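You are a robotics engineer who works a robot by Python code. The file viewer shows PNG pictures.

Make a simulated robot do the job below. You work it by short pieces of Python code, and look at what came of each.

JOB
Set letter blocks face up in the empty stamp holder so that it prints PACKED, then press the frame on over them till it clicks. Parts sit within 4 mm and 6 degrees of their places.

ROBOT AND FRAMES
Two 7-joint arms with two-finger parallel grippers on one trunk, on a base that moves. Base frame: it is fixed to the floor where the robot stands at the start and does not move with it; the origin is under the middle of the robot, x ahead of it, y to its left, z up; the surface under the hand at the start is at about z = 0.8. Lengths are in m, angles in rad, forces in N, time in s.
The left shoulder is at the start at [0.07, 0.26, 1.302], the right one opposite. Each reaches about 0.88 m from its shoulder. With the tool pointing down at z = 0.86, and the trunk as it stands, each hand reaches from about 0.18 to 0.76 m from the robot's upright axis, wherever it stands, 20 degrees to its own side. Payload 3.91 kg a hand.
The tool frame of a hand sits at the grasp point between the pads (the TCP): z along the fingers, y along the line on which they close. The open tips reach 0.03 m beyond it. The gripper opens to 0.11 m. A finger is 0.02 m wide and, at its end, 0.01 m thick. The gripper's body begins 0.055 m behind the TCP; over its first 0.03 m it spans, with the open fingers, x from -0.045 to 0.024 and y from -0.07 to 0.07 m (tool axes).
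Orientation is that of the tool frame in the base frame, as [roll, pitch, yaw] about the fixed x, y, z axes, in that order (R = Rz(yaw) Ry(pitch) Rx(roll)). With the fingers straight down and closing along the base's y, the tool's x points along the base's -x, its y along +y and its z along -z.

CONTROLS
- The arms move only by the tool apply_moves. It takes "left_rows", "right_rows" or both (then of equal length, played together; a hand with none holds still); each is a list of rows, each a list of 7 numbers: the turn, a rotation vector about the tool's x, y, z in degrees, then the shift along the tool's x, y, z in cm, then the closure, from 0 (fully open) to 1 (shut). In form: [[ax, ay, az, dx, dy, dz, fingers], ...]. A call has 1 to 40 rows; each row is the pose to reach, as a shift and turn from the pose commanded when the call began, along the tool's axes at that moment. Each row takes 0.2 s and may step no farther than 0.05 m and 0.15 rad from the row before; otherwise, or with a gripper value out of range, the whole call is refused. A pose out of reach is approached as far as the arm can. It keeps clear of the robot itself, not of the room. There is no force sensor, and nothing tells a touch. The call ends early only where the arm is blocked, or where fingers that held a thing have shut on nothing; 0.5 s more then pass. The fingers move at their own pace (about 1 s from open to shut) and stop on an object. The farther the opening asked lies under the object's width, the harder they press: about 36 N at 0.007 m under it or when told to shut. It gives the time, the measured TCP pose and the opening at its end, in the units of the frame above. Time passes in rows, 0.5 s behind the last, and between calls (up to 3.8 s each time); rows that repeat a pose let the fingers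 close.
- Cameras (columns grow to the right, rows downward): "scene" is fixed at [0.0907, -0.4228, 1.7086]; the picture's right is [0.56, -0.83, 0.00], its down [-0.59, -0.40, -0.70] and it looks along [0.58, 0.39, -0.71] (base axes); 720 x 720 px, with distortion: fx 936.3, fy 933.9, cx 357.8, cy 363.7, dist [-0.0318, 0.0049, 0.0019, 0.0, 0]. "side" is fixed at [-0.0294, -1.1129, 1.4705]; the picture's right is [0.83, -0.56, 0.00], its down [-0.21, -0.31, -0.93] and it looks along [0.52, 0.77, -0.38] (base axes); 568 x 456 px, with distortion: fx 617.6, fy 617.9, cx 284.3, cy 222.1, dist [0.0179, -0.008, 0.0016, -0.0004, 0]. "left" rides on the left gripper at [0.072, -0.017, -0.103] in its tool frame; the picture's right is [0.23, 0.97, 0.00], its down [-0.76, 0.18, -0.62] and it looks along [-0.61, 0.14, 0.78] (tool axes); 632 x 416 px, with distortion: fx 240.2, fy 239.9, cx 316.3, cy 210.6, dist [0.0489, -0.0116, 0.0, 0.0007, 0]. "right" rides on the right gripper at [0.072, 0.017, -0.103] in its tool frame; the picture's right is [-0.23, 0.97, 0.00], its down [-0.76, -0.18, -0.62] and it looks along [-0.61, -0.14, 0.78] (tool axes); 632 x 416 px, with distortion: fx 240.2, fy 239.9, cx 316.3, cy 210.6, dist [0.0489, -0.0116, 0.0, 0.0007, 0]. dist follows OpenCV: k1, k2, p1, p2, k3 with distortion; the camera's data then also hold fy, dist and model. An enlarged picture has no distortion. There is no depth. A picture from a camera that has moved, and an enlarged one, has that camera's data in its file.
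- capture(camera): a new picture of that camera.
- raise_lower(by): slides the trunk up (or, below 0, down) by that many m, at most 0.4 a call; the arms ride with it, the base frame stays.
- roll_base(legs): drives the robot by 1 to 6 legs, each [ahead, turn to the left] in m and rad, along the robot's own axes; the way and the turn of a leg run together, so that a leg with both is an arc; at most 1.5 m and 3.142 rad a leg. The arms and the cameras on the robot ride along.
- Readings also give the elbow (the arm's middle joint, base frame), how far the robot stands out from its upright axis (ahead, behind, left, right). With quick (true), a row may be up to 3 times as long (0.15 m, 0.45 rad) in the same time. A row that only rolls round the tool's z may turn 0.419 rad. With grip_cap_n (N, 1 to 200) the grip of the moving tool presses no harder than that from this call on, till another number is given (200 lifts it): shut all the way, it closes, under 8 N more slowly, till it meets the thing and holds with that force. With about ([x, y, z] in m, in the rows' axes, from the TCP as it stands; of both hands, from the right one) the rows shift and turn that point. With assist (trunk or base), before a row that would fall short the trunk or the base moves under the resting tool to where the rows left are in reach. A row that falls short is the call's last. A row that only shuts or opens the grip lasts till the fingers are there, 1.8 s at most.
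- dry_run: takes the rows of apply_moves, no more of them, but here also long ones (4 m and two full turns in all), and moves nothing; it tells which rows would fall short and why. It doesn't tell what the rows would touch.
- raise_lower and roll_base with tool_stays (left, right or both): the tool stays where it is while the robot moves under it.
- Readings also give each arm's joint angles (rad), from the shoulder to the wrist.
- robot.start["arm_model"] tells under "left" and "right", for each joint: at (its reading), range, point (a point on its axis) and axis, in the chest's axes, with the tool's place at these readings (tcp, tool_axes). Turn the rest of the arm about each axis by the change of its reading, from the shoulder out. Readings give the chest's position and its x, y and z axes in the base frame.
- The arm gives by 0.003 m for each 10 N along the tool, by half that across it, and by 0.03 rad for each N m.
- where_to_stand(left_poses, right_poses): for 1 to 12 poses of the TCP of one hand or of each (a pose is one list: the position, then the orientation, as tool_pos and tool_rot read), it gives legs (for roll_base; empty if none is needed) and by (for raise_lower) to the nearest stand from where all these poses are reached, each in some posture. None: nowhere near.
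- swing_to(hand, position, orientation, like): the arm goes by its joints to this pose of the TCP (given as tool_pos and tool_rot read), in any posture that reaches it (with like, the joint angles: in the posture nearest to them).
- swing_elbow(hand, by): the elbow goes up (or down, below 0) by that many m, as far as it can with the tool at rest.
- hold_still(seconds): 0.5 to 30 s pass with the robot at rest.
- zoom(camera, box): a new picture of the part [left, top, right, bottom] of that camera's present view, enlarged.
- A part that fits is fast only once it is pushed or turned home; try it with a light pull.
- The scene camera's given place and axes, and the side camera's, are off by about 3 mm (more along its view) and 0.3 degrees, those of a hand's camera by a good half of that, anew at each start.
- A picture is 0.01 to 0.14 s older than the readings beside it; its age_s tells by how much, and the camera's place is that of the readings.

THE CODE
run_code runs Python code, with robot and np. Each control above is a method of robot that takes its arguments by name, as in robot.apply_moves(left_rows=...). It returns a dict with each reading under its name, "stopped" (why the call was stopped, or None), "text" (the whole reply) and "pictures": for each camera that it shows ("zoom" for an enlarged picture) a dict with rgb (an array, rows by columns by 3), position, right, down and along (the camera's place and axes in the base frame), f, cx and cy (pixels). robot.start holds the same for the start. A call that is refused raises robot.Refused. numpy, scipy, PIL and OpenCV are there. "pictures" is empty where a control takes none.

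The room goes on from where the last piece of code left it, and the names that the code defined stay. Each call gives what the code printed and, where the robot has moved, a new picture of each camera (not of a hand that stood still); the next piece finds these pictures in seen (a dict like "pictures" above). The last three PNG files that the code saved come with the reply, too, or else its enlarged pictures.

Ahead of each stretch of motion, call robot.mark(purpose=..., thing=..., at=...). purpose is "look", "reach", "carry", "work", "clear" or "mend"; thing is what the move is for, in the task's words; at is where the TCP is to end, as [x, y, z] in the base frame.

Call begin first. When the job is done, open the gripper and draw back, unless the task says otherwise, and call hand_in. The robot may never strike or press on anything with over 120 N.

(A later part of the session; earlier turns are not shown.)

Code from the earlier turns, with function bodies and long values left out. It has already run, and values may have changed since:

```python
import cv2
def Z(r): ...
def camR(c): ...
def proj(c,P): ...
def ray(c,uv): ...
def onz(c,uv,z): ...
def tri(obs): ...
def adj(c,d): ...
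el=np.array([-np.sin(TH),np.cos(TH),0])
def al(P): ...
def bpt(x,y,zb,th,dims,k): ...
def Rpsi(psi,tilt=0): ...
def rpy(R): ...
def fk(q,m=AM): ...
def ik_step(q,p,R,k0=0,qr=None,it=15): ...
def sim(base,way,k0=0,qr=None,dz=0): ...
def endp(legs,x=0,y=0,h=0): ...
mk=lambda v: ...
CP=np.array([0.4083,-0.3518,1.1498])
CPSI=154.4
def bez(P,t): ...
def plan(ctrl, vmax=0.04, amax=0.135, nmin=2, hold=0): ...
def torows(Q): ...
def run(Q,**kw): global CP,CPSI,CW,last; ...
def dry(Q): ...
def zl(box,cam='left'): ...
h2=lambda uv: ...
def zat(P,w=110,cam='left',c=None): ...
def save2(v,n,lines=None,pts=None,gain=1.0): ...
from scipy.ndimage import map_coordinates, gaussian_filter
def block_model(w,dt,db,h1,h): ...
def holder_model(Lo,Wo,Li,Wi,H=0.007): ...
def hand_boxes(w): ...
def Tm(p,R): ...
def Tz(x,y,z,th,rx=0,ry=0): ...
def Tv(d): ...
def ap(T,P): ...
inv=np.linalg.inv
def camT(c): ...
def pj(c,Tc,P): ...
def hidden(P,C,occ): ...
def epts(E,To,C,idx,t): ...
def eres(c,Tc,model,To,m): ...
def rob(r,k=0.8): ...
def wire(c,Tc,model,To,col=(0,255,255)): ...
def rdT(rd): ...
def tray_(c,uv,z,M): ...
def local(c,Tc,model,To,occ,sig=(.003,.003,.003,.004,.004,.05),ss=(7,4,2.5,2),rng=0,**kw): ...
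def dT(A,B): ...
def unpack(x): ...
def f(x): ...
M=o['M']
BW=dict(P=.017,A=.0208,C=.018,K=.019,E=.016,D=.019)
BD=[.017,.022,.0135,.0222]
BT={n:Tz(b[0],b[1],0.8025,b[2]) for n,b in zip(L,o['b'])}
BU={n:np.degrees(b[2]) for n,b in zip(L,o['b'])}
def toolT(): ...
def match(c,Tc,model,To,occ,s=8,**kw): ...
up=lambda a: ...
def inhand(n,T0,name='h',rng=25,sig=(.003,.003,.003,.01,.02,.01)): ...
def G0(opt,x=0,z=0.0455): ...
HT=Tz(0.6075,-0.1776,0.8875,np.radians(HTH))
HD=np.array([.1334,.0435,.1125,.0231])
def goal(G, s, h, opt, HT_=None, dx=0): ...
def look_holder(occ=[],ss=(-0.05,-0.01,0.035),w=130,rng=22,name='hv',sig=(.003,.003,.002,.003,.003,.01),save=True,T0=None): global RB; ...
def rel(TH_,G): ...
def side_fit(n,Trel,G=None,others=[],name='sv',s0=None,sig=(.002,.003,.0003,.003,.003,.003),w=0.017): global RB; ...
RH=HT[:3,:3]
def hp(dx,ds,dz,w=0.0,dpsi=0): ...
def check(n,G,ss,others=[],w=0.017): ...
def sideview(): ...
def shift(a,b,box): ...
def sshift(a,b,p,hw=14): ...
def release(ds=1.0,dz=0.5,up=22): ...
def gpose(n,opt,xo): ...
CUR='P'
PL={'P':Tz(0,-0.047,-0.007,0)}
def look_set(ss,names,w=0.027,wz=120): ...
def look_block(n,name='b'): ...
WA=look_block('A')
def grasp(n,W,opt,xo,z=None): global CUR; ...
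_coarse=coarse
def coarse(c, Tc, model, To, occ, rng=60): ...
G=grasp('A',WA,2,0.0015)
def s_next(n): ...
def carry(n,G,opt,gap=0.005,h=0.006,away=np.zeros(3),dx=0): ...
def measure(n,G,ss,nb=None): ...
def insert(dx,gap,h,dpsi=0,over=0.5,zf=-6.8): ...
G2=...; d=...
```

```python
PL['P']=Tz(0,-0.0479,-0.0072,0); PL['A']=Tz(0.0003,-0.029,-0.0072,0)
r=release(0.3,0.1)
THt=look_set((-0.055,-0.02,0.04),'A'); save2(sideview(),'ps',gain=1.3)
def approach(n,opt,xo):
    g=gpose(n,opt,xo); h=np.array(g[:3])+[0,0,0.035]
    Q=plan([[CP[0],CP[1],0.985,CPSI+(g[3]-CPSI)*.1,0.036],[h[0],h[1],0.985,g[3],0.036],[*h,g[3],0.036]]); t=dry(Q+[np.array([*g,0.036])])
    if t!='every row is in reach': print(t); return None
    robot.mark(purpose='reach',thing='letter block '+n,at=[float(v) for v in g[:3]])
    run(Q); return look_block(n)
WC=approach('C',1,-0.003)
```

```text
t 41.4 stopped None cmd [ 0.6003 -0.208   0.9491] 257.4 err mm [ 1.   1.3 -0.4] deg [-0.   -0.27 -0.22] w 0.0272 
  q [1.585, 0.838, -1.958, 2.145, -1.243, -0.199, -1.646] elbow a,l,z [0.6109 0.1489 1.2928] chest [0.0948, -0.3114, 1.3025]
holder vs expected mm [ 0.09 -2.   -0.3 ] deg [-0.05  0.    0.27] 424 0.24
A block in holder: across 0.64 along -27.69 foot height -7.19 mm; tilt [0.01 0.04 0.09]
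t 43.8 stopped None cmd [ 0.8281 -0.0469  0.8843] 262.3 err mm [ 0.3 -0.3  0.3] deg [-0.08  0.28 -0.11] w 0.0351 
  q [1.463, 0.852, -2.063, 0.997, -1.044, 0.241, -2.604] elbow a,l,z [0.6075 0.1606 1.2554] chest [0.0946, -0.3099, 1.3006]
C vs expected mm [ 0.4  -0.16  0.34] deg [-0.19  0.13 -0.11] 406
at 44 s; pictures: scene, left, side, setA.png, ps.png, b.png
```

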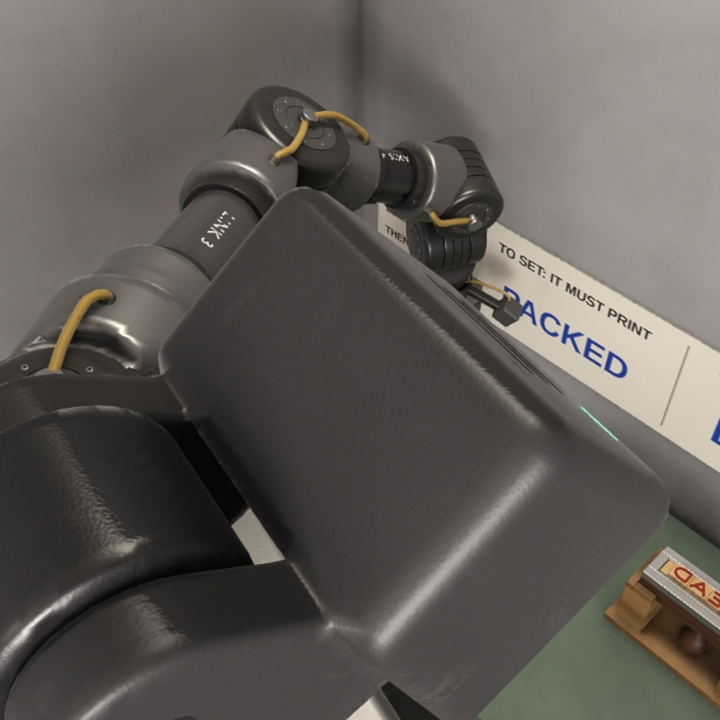

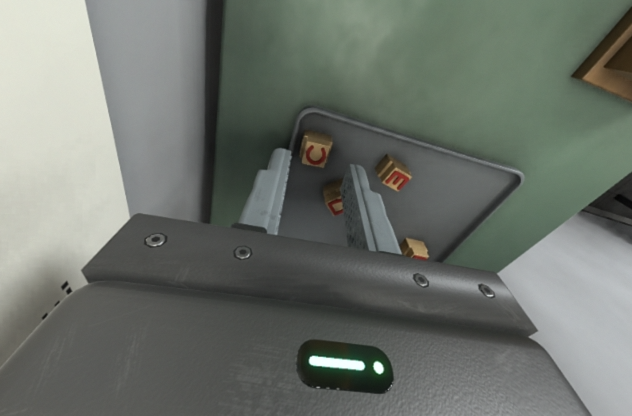

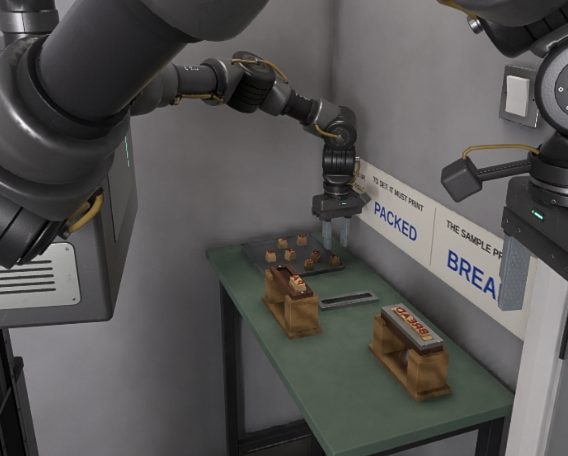

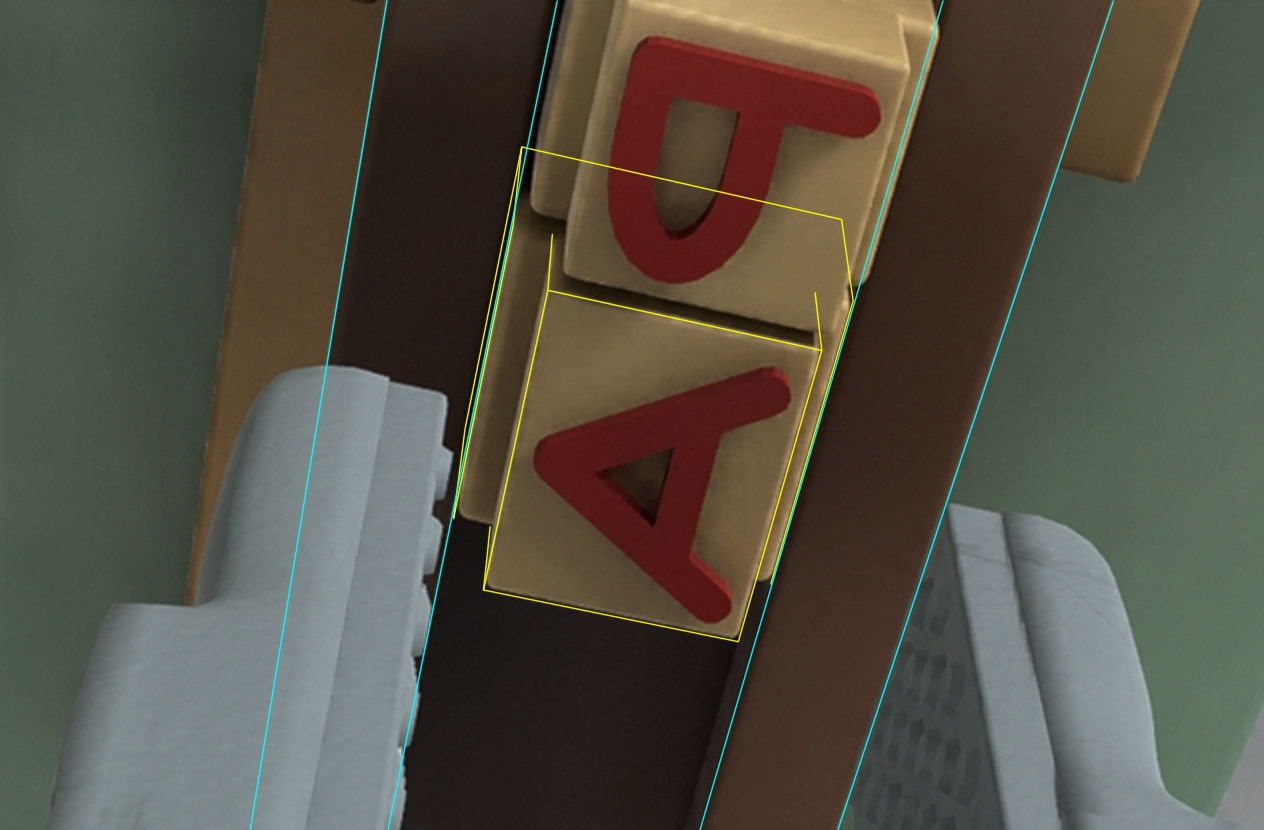

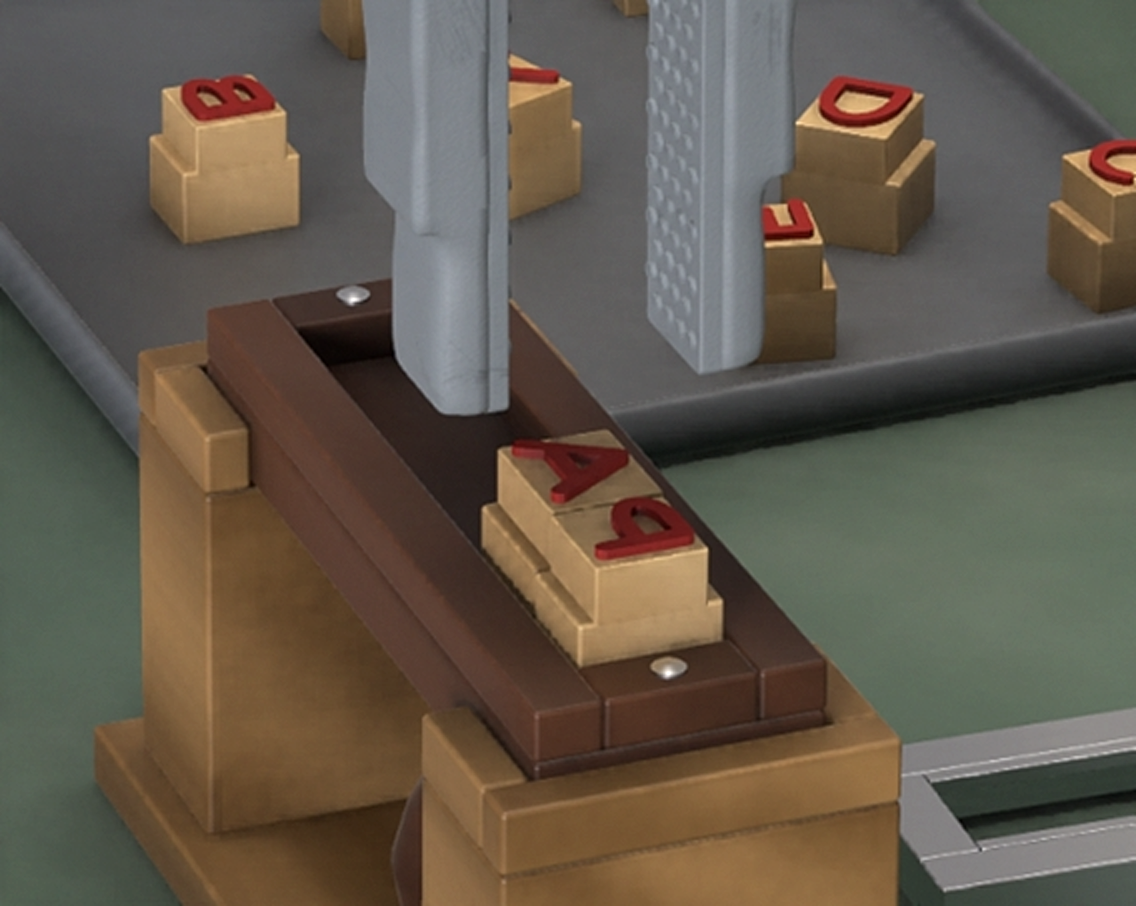

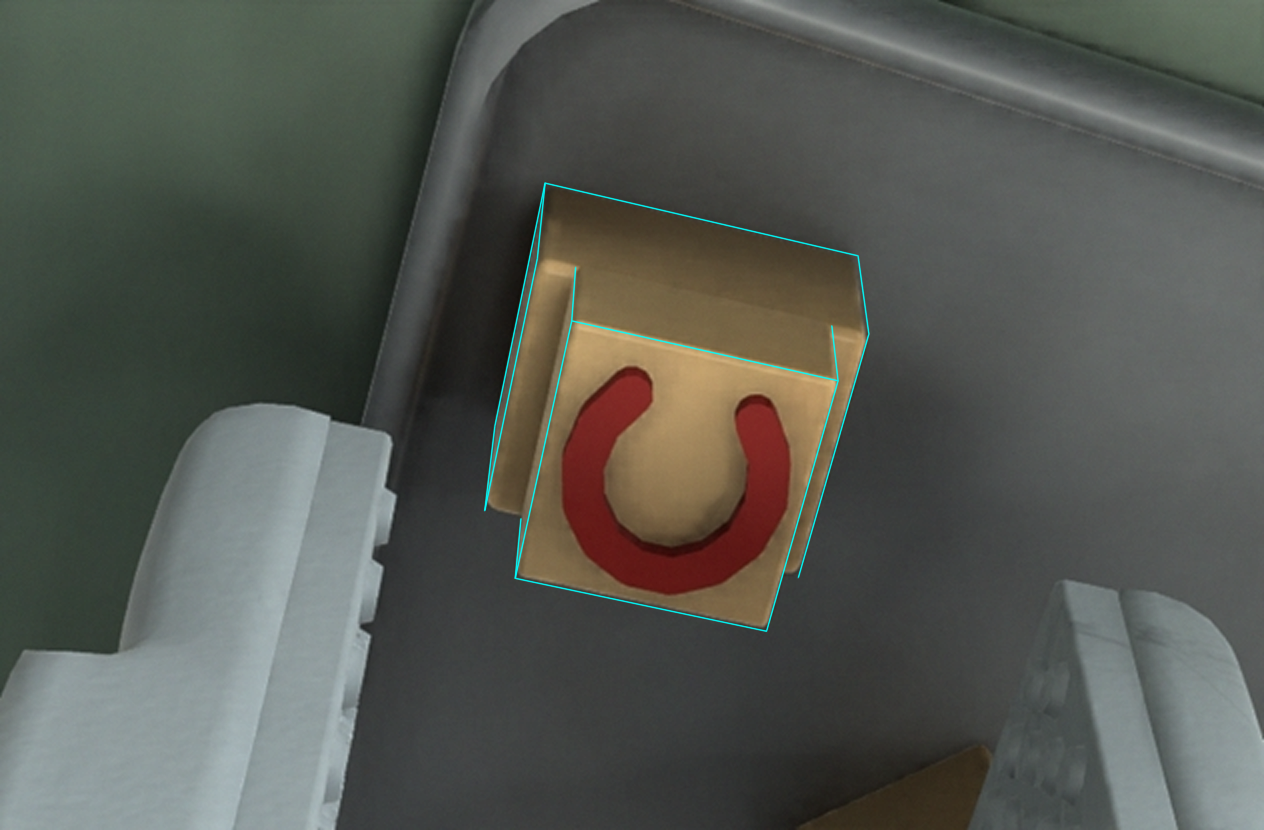

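```python
def release(up=22):
    robot.mark(purpose='clear',thing='letter block '+CUR,at=[float(v) for v in hp(0,0,up)[:3]])
    return run([hp(0,0,0,0.028),hp(0,0,1,0.028),hp(0,0,9,0.028),hp(0,0,up,0.028)])
G=grasp('C',WC,1,-0.003,z=0.8494)
if 0.0145<last['left_gripper_width']<0.0175:
    r=carry('C',G,1,gap=0.004)
    G2,THt,d=measure('C',G,(0.0,0.03,0.055))
```

```text
t 46.2 stopped None cmd [ 0.8285 -0.047   0.8494] 262.2 err mm [ 1.6 -1.1 -1.3] deg [ 0.11 -0.05  0.12] w 0.0159 
  q [1.381, 0.806, -2.068, 0.909, -0.974, 0.258, -2.613] elbow a,l,z [0.6091 0.143  1.2319] chest [0.0948, -0.31, 1.3005]
C in hand mm [-2.75 -0.13 45.69] tilt deg (tool xyz) [ 0.01  0.13 -0.04] 126 0.25
t 51.7 stopped None cmd [ 0.6065 -0.1803  0.9392] 437.3 err mm [ 0.8  1.7 -0.2] deg [ 0.02  0.09 -0.28] w 0.0159 
  q [1.555, 0.92, -1.95, 2.129, -1.237, -0.213, 1.396] elbow a,l,z [0.5927 0.1786 1.2877] chest [0.0946, -0.3119, 1.3002]
C in hand mm [-2.67 -0.14 45.72] tilt deg (tool xyz) [ 0.03  0.19 -0.06] 161 0.26
holder vs expected mm [ 0.31  1.32 -0.23] deg [-0.01  0.06  0.24] 698 0.27
block in holder: across -0.34 along -5.53 foot height 6.20 mm; tilt [ 0.2  -0.03 -0.18]
side: block in holder: across -0.12 along -1.41 foot height 6.28 mm; tilt [ 0.17 -0.07 -0.21]
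side, at the same across: [-0.34 -1.91  6.57]
at 52 s; pictures: scene, left, side, h.png, sv.png
```

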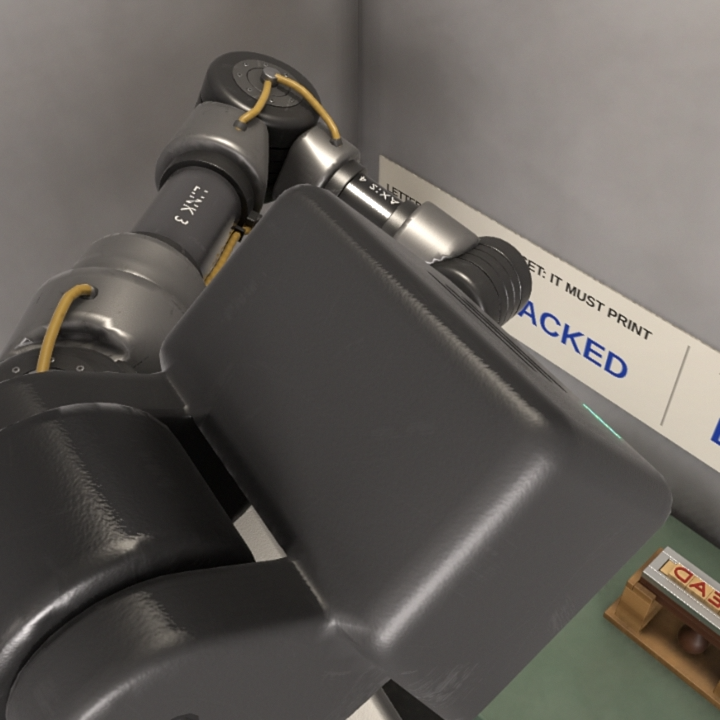

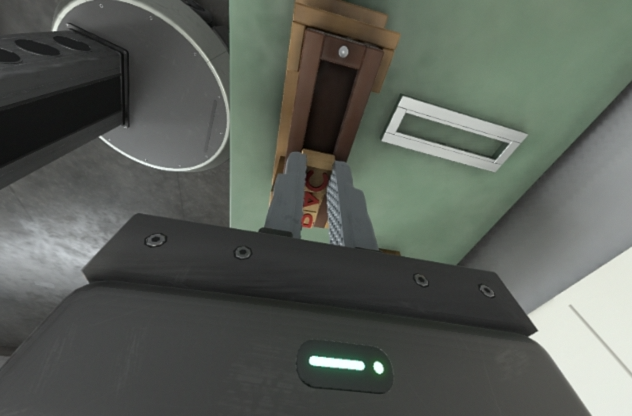

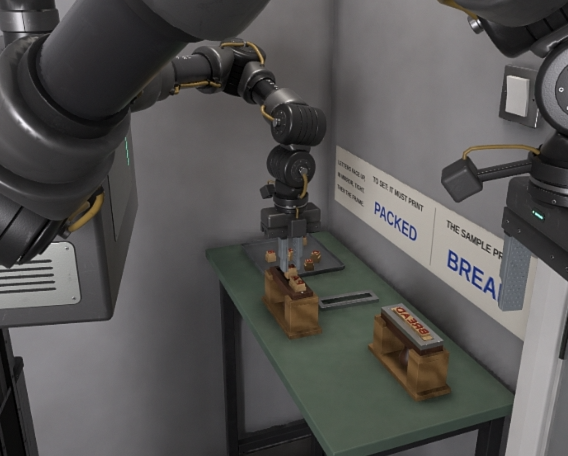

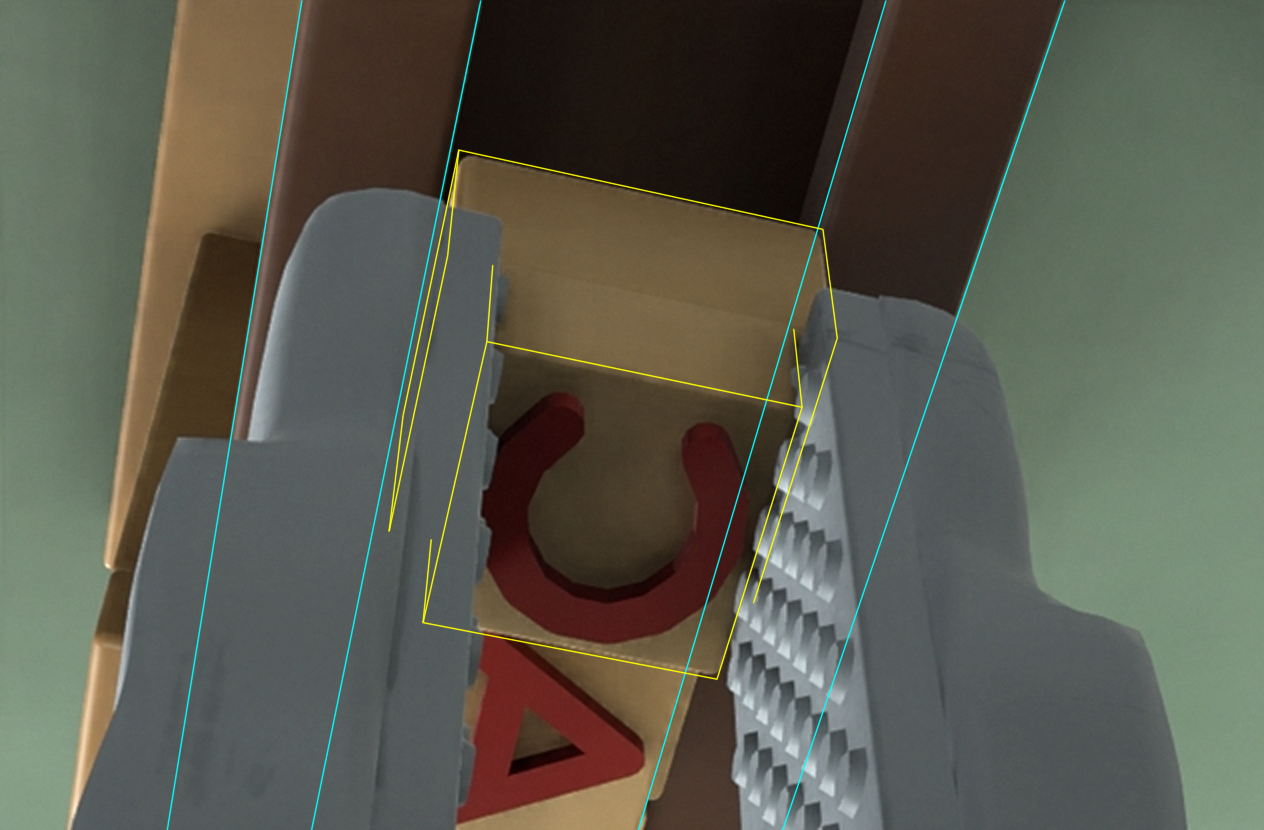

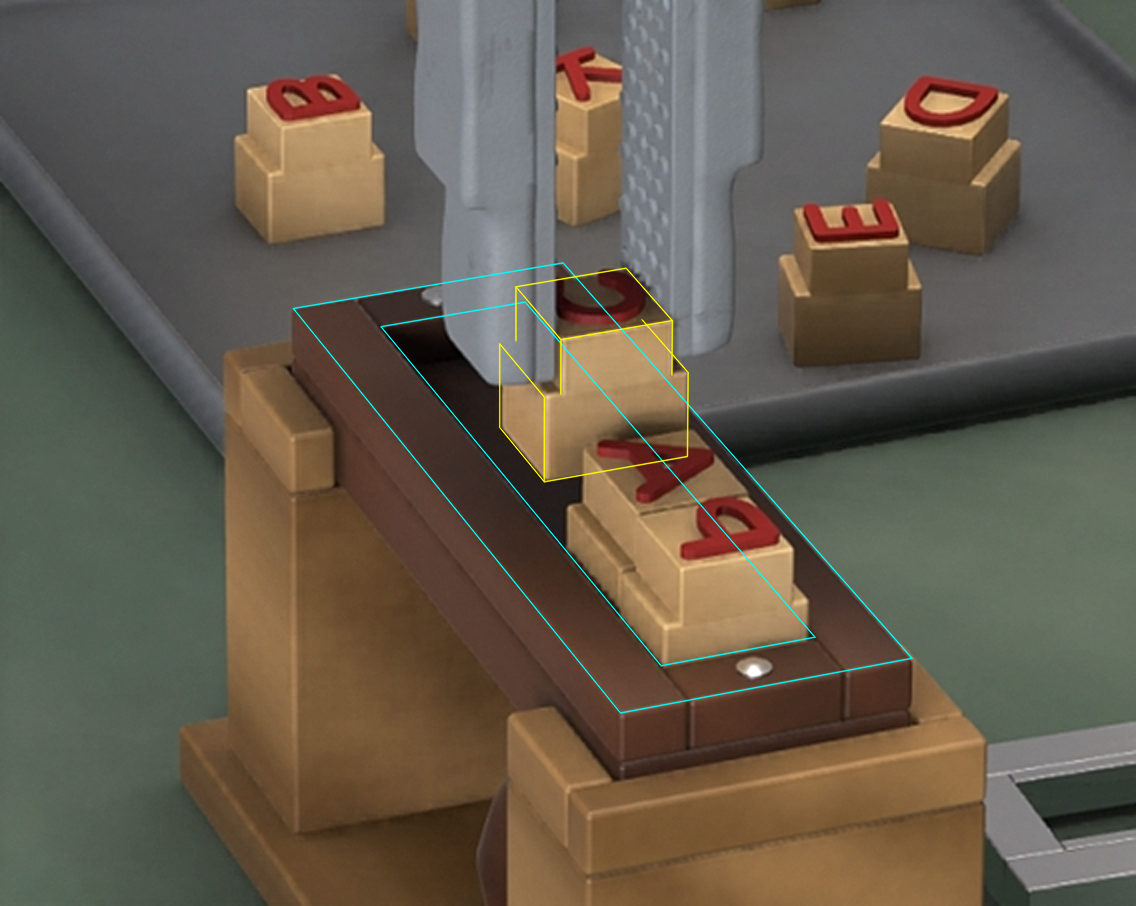

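```python
T0=inv(toolT())@HT
occ=[(np.eye(4),hand_boxes(0.017),0.0007),(G2,block_model(BW['C'],*BD)[1],0.0005)]+[(T0@T,block_model(BW[k],*BD)[1],0.0015) for k,T in PL.items()]
THt,cs=look_holder(occ,ss=(0.055,0.02),rng=35); d=rel(THt,G2)
```

```text
holder vs expected mm [ 0.29  1.32 -0.2 ] deg [-0.    0.04  0.24] 505 0.27
block in holder: across -0.32 along -5.53 foot height 6.17 mm; tilt [ 0.19 -0.01 -0.18]
at 52 s; pictures: hv0.png, hv1.png
```

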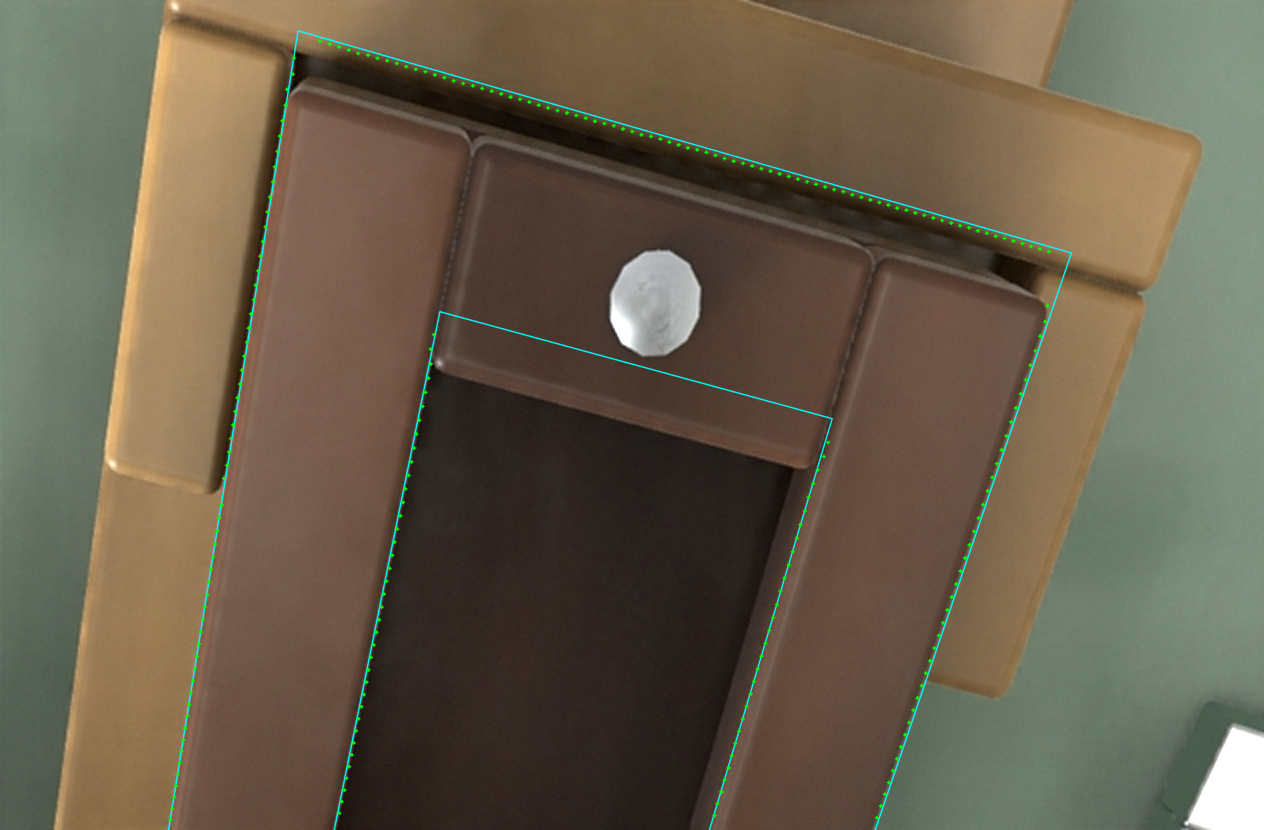

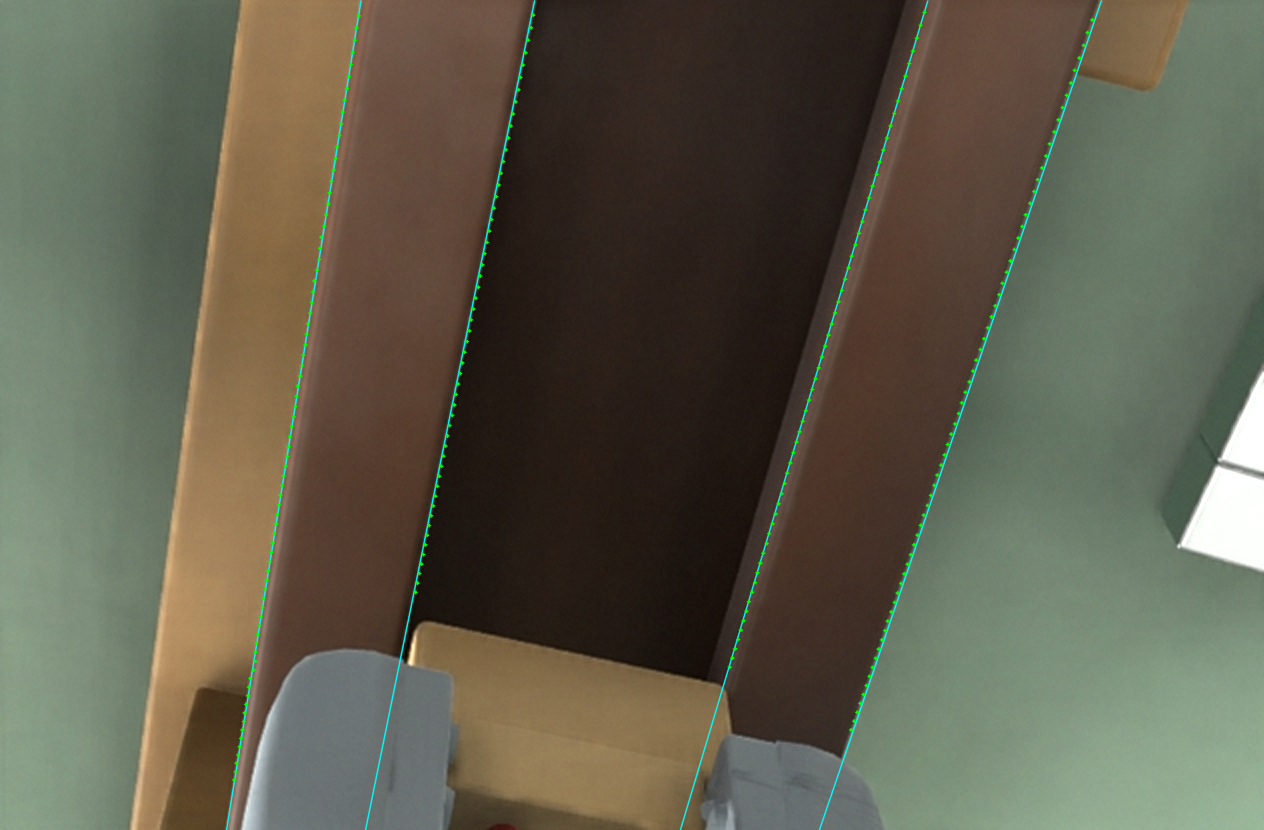

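```python
HT=HT@Tz(0,-0.0015,0,0)
def ball_init(sgn):
    T0=inv(toolT())@HT; pb=[0,sgn*0.0616,0.0005]; c=zat(ap(HT,pb),120); u0=pj(c,M,ap(T0,pb))
    im=gaussian_filter(c['rgb'].astype(float),(1,1,0)); yy,xx=np.mgrid[:im.shape[0],:im.shape[1]]
    mk=((im[...,2]>0.72*im[...,0])&(im.sum(-1)>230)&(np.hypot(xx-u0[0],yy-u0[1])<60)).astype(np.uint8)
    mk=cv2.morphologyEx(mk,cv2.MORPH_OPEN,np.ones((7,7),np.uint8))
    n_,lb,st,ce=cv2.connectedComponentsWithStats(mk)
    if n_<2: print('no stud'); return T0
    k=1+st[1:,4].argmax(); p=tray_(c,ce[k],ap(T0,pb)[2],M); T=T0.copy(); T[:3,3]+=p-ap(T0,pb); print('stud shift mm',np.round(dT(T0,T)[:2]*1000,2),st[k,4]); return T
def measure(n,G,ss,nb=None,refit=True):
    T0=ball_init(np.sign(ss[0]))
    G2,cg=inhand(n,G,rng=0,sig=(.003,.003,.0001,.002,.003,.002))
    if not refit: G2=G
    hb=(np.eye(4),hand_boxes(0.017),0.0007); gb=(G2,block_model(BW[n],*BD)[1],0.0005)
    occ=[hb,gb]+[(T0@T,block_model(BW[k],*BD)[1],0.0015) for k,T in PL.items()]
    THt,cs=look_holder(occ,ss=ss,save=False,rng=0,T0=T0); d=rel(THt,G2); lines=wire(cg,M,holder_model(*HD),THt)+wire(cg,M,block_model(BW[n],*BD),G2,(255,255,0))
    if nb:
        c=zat(ap(HT@PL[nb],[0,0,.012]),120); c['nored']=True; mo=block_model(BW[nb],*BD)
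        oc=[hb,gb,(THt,holder_model(*HD)[1],0.0001)]+[(THt@T,block_model(BW[k],*BD)[1],0.0) for k,T in PL.items() if k!=nb]
        T,m=local(c,M,mo,THt@PL[nb],oc,sig=(.002,.003,.00005,.001,.001,.02),rng=12,step=3); print('neighbour',nb,end=' '); dn=rel(THt,T)
        print('gap mm %.2f'%((d[1]-dn[1]-BW[n]/2-BW[nb]/2)*1000)); lines+=wire(cg,M,mo,T,(255,128,255))
    save2(cs[0],'hv0',wire(cs[0],M,holder_model(*HD),THt),gain=1.4)
    save2(cg,'h',lines,gain=1.4)
    ds,c=side_fit(n,inv(THt)@G2,G2,list(PL.items()))
    v=np.array([.35,.81,-.47]); print('side, at the same across:',np.round((ds[:3]+v*(d[0]-ds[0])/v[0])*1000,2))
    return G2,THt,d
G2,THt,d=measure('C',G2,(0.055,0.02))
```

```text
stud shift mm [0.02 0.57] 2211
C in hand mm [-2.68 -0.13 45.75] tilt deg (tool xyz) [ 0.04  0.25 -0.08] 167 0.25
holder vs expected mm [ 0.3   0.59 -0.19] deg [0.   0.04 0.24] 526 0.32
block in holder: across -0.32 along -3.31 foot height 6.14 mm; tilt [ 0.25 -0.01 -0.17]
side: block in holder: across -0.02 along -1.20 foot height 6.17 mm; tilt [ 0.22 -0.05 -0.21]
side, at the same across: [-0.32 -1.89  6.58]
at 52 s; pictures: hv0.png, h.png, sv.png
```

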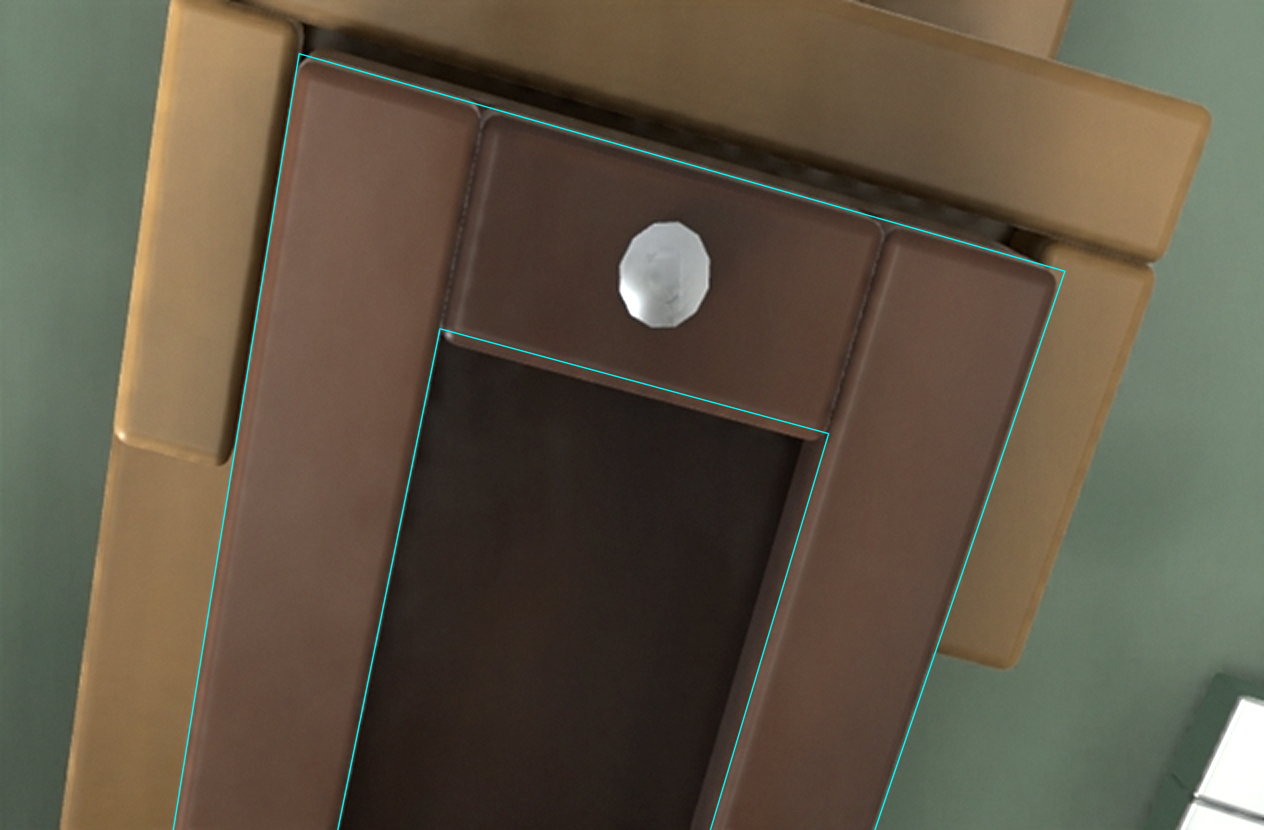

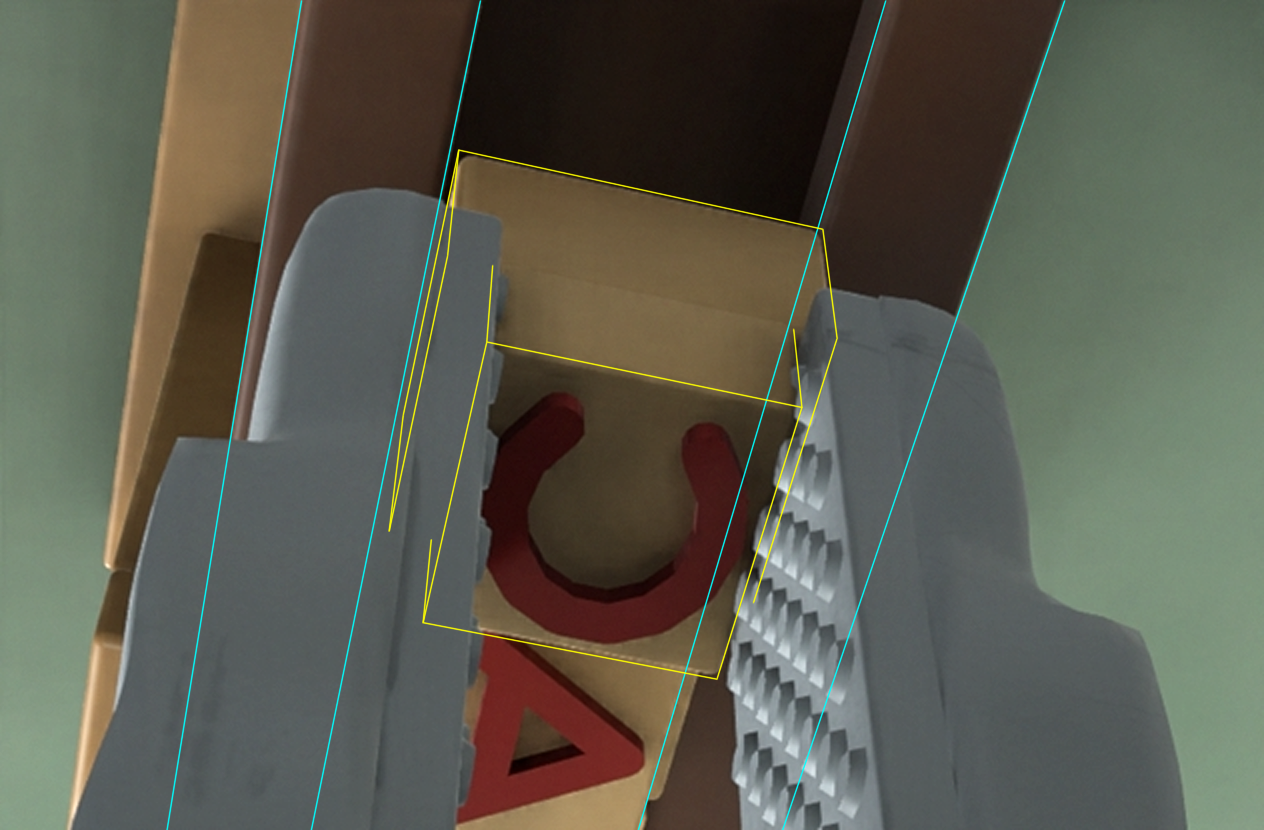

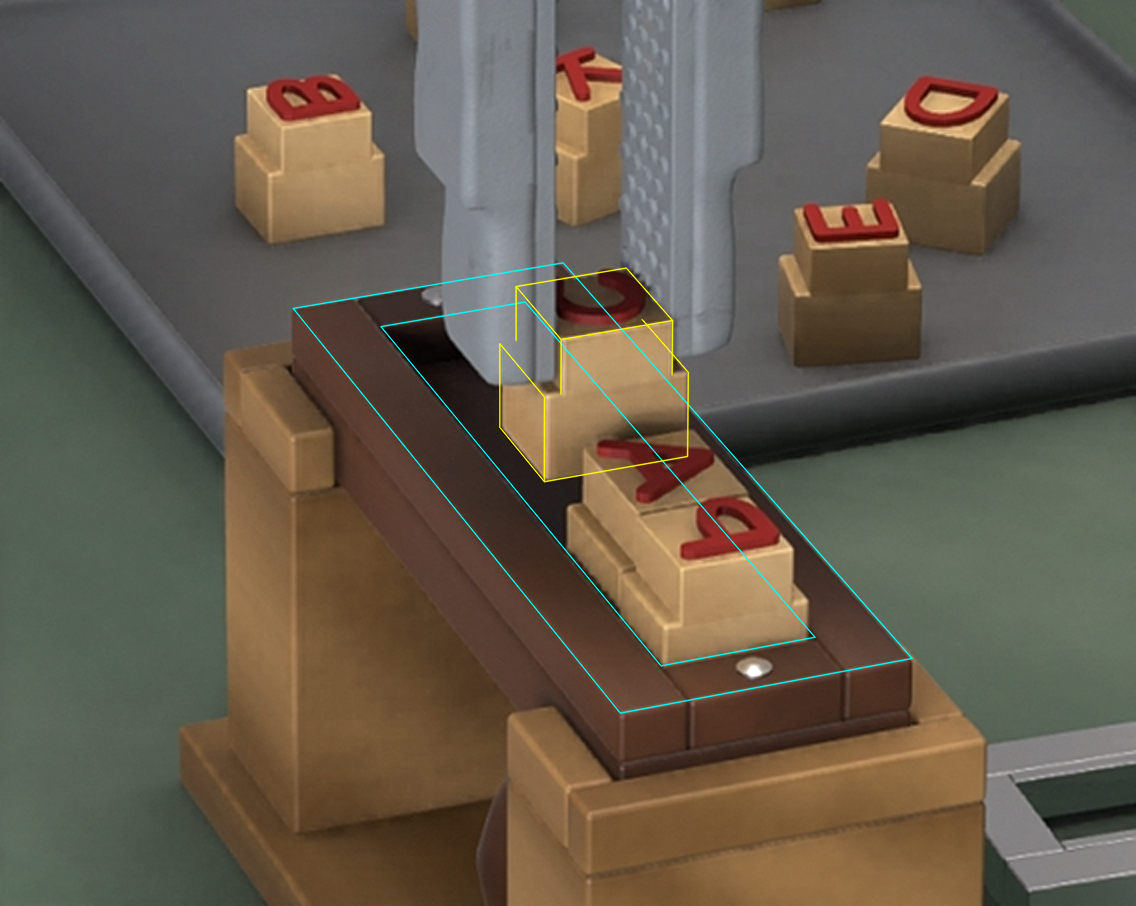

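```python
sa=sideview()
r=insert(0.15,6.75,6.2,0.15,over=0.7)
sb=sideview(); print('A shift px',sshift(sa,sb,[0.0,-.032,.016],10),'holder',sshift(sa,sb,[0,-.062,0]))
G3,THt,d=measure('C',G2,(0.055,0.02))
```

```text
t 53.2 stopped None cmd [ 0.605  -0.1876  0.9262] 437.4 err mm [ 0.4  0.5 -0.4] deg [ 0.05 -0.04  0.09] w 0.0159 
  q [1.534, 0.888, -1.974, 2.103, -1.206, -0.234, 1.405] elbow a,l,z [0.6027 0.1692 1.279 ] chest [0.0944, -0.3117, 1.3004]
A shift px (array([2.125, 1.625]), 0.95) holder (array([0., 0.]), 1.0)
stud shift mm [0.23 0.15] 2880
C in hand mm [-2.65 -0.22 45.72] tilt deg (tool xyz) [ 0.06  0.35 -0.09] 174 0.01
holder vs expected mm [ 0.19  0.03 -0.28] deg [-0.03  0.04 -0.06] 568 0.26
block in holder: across -0.11 along -10.17 foot height -6.75 mm; tilt [0.38 0.02 0.3 ]
side: block in holder: across -0.23 along -9.26 foot height -6.73 mm; tilt [0.38 0.02 0.3 ]
side, at the same across: [-0.11 -8.98 -6.89]
at 53 s; pictures: scene, left, side, hv0.png, h.png, sv.png
```

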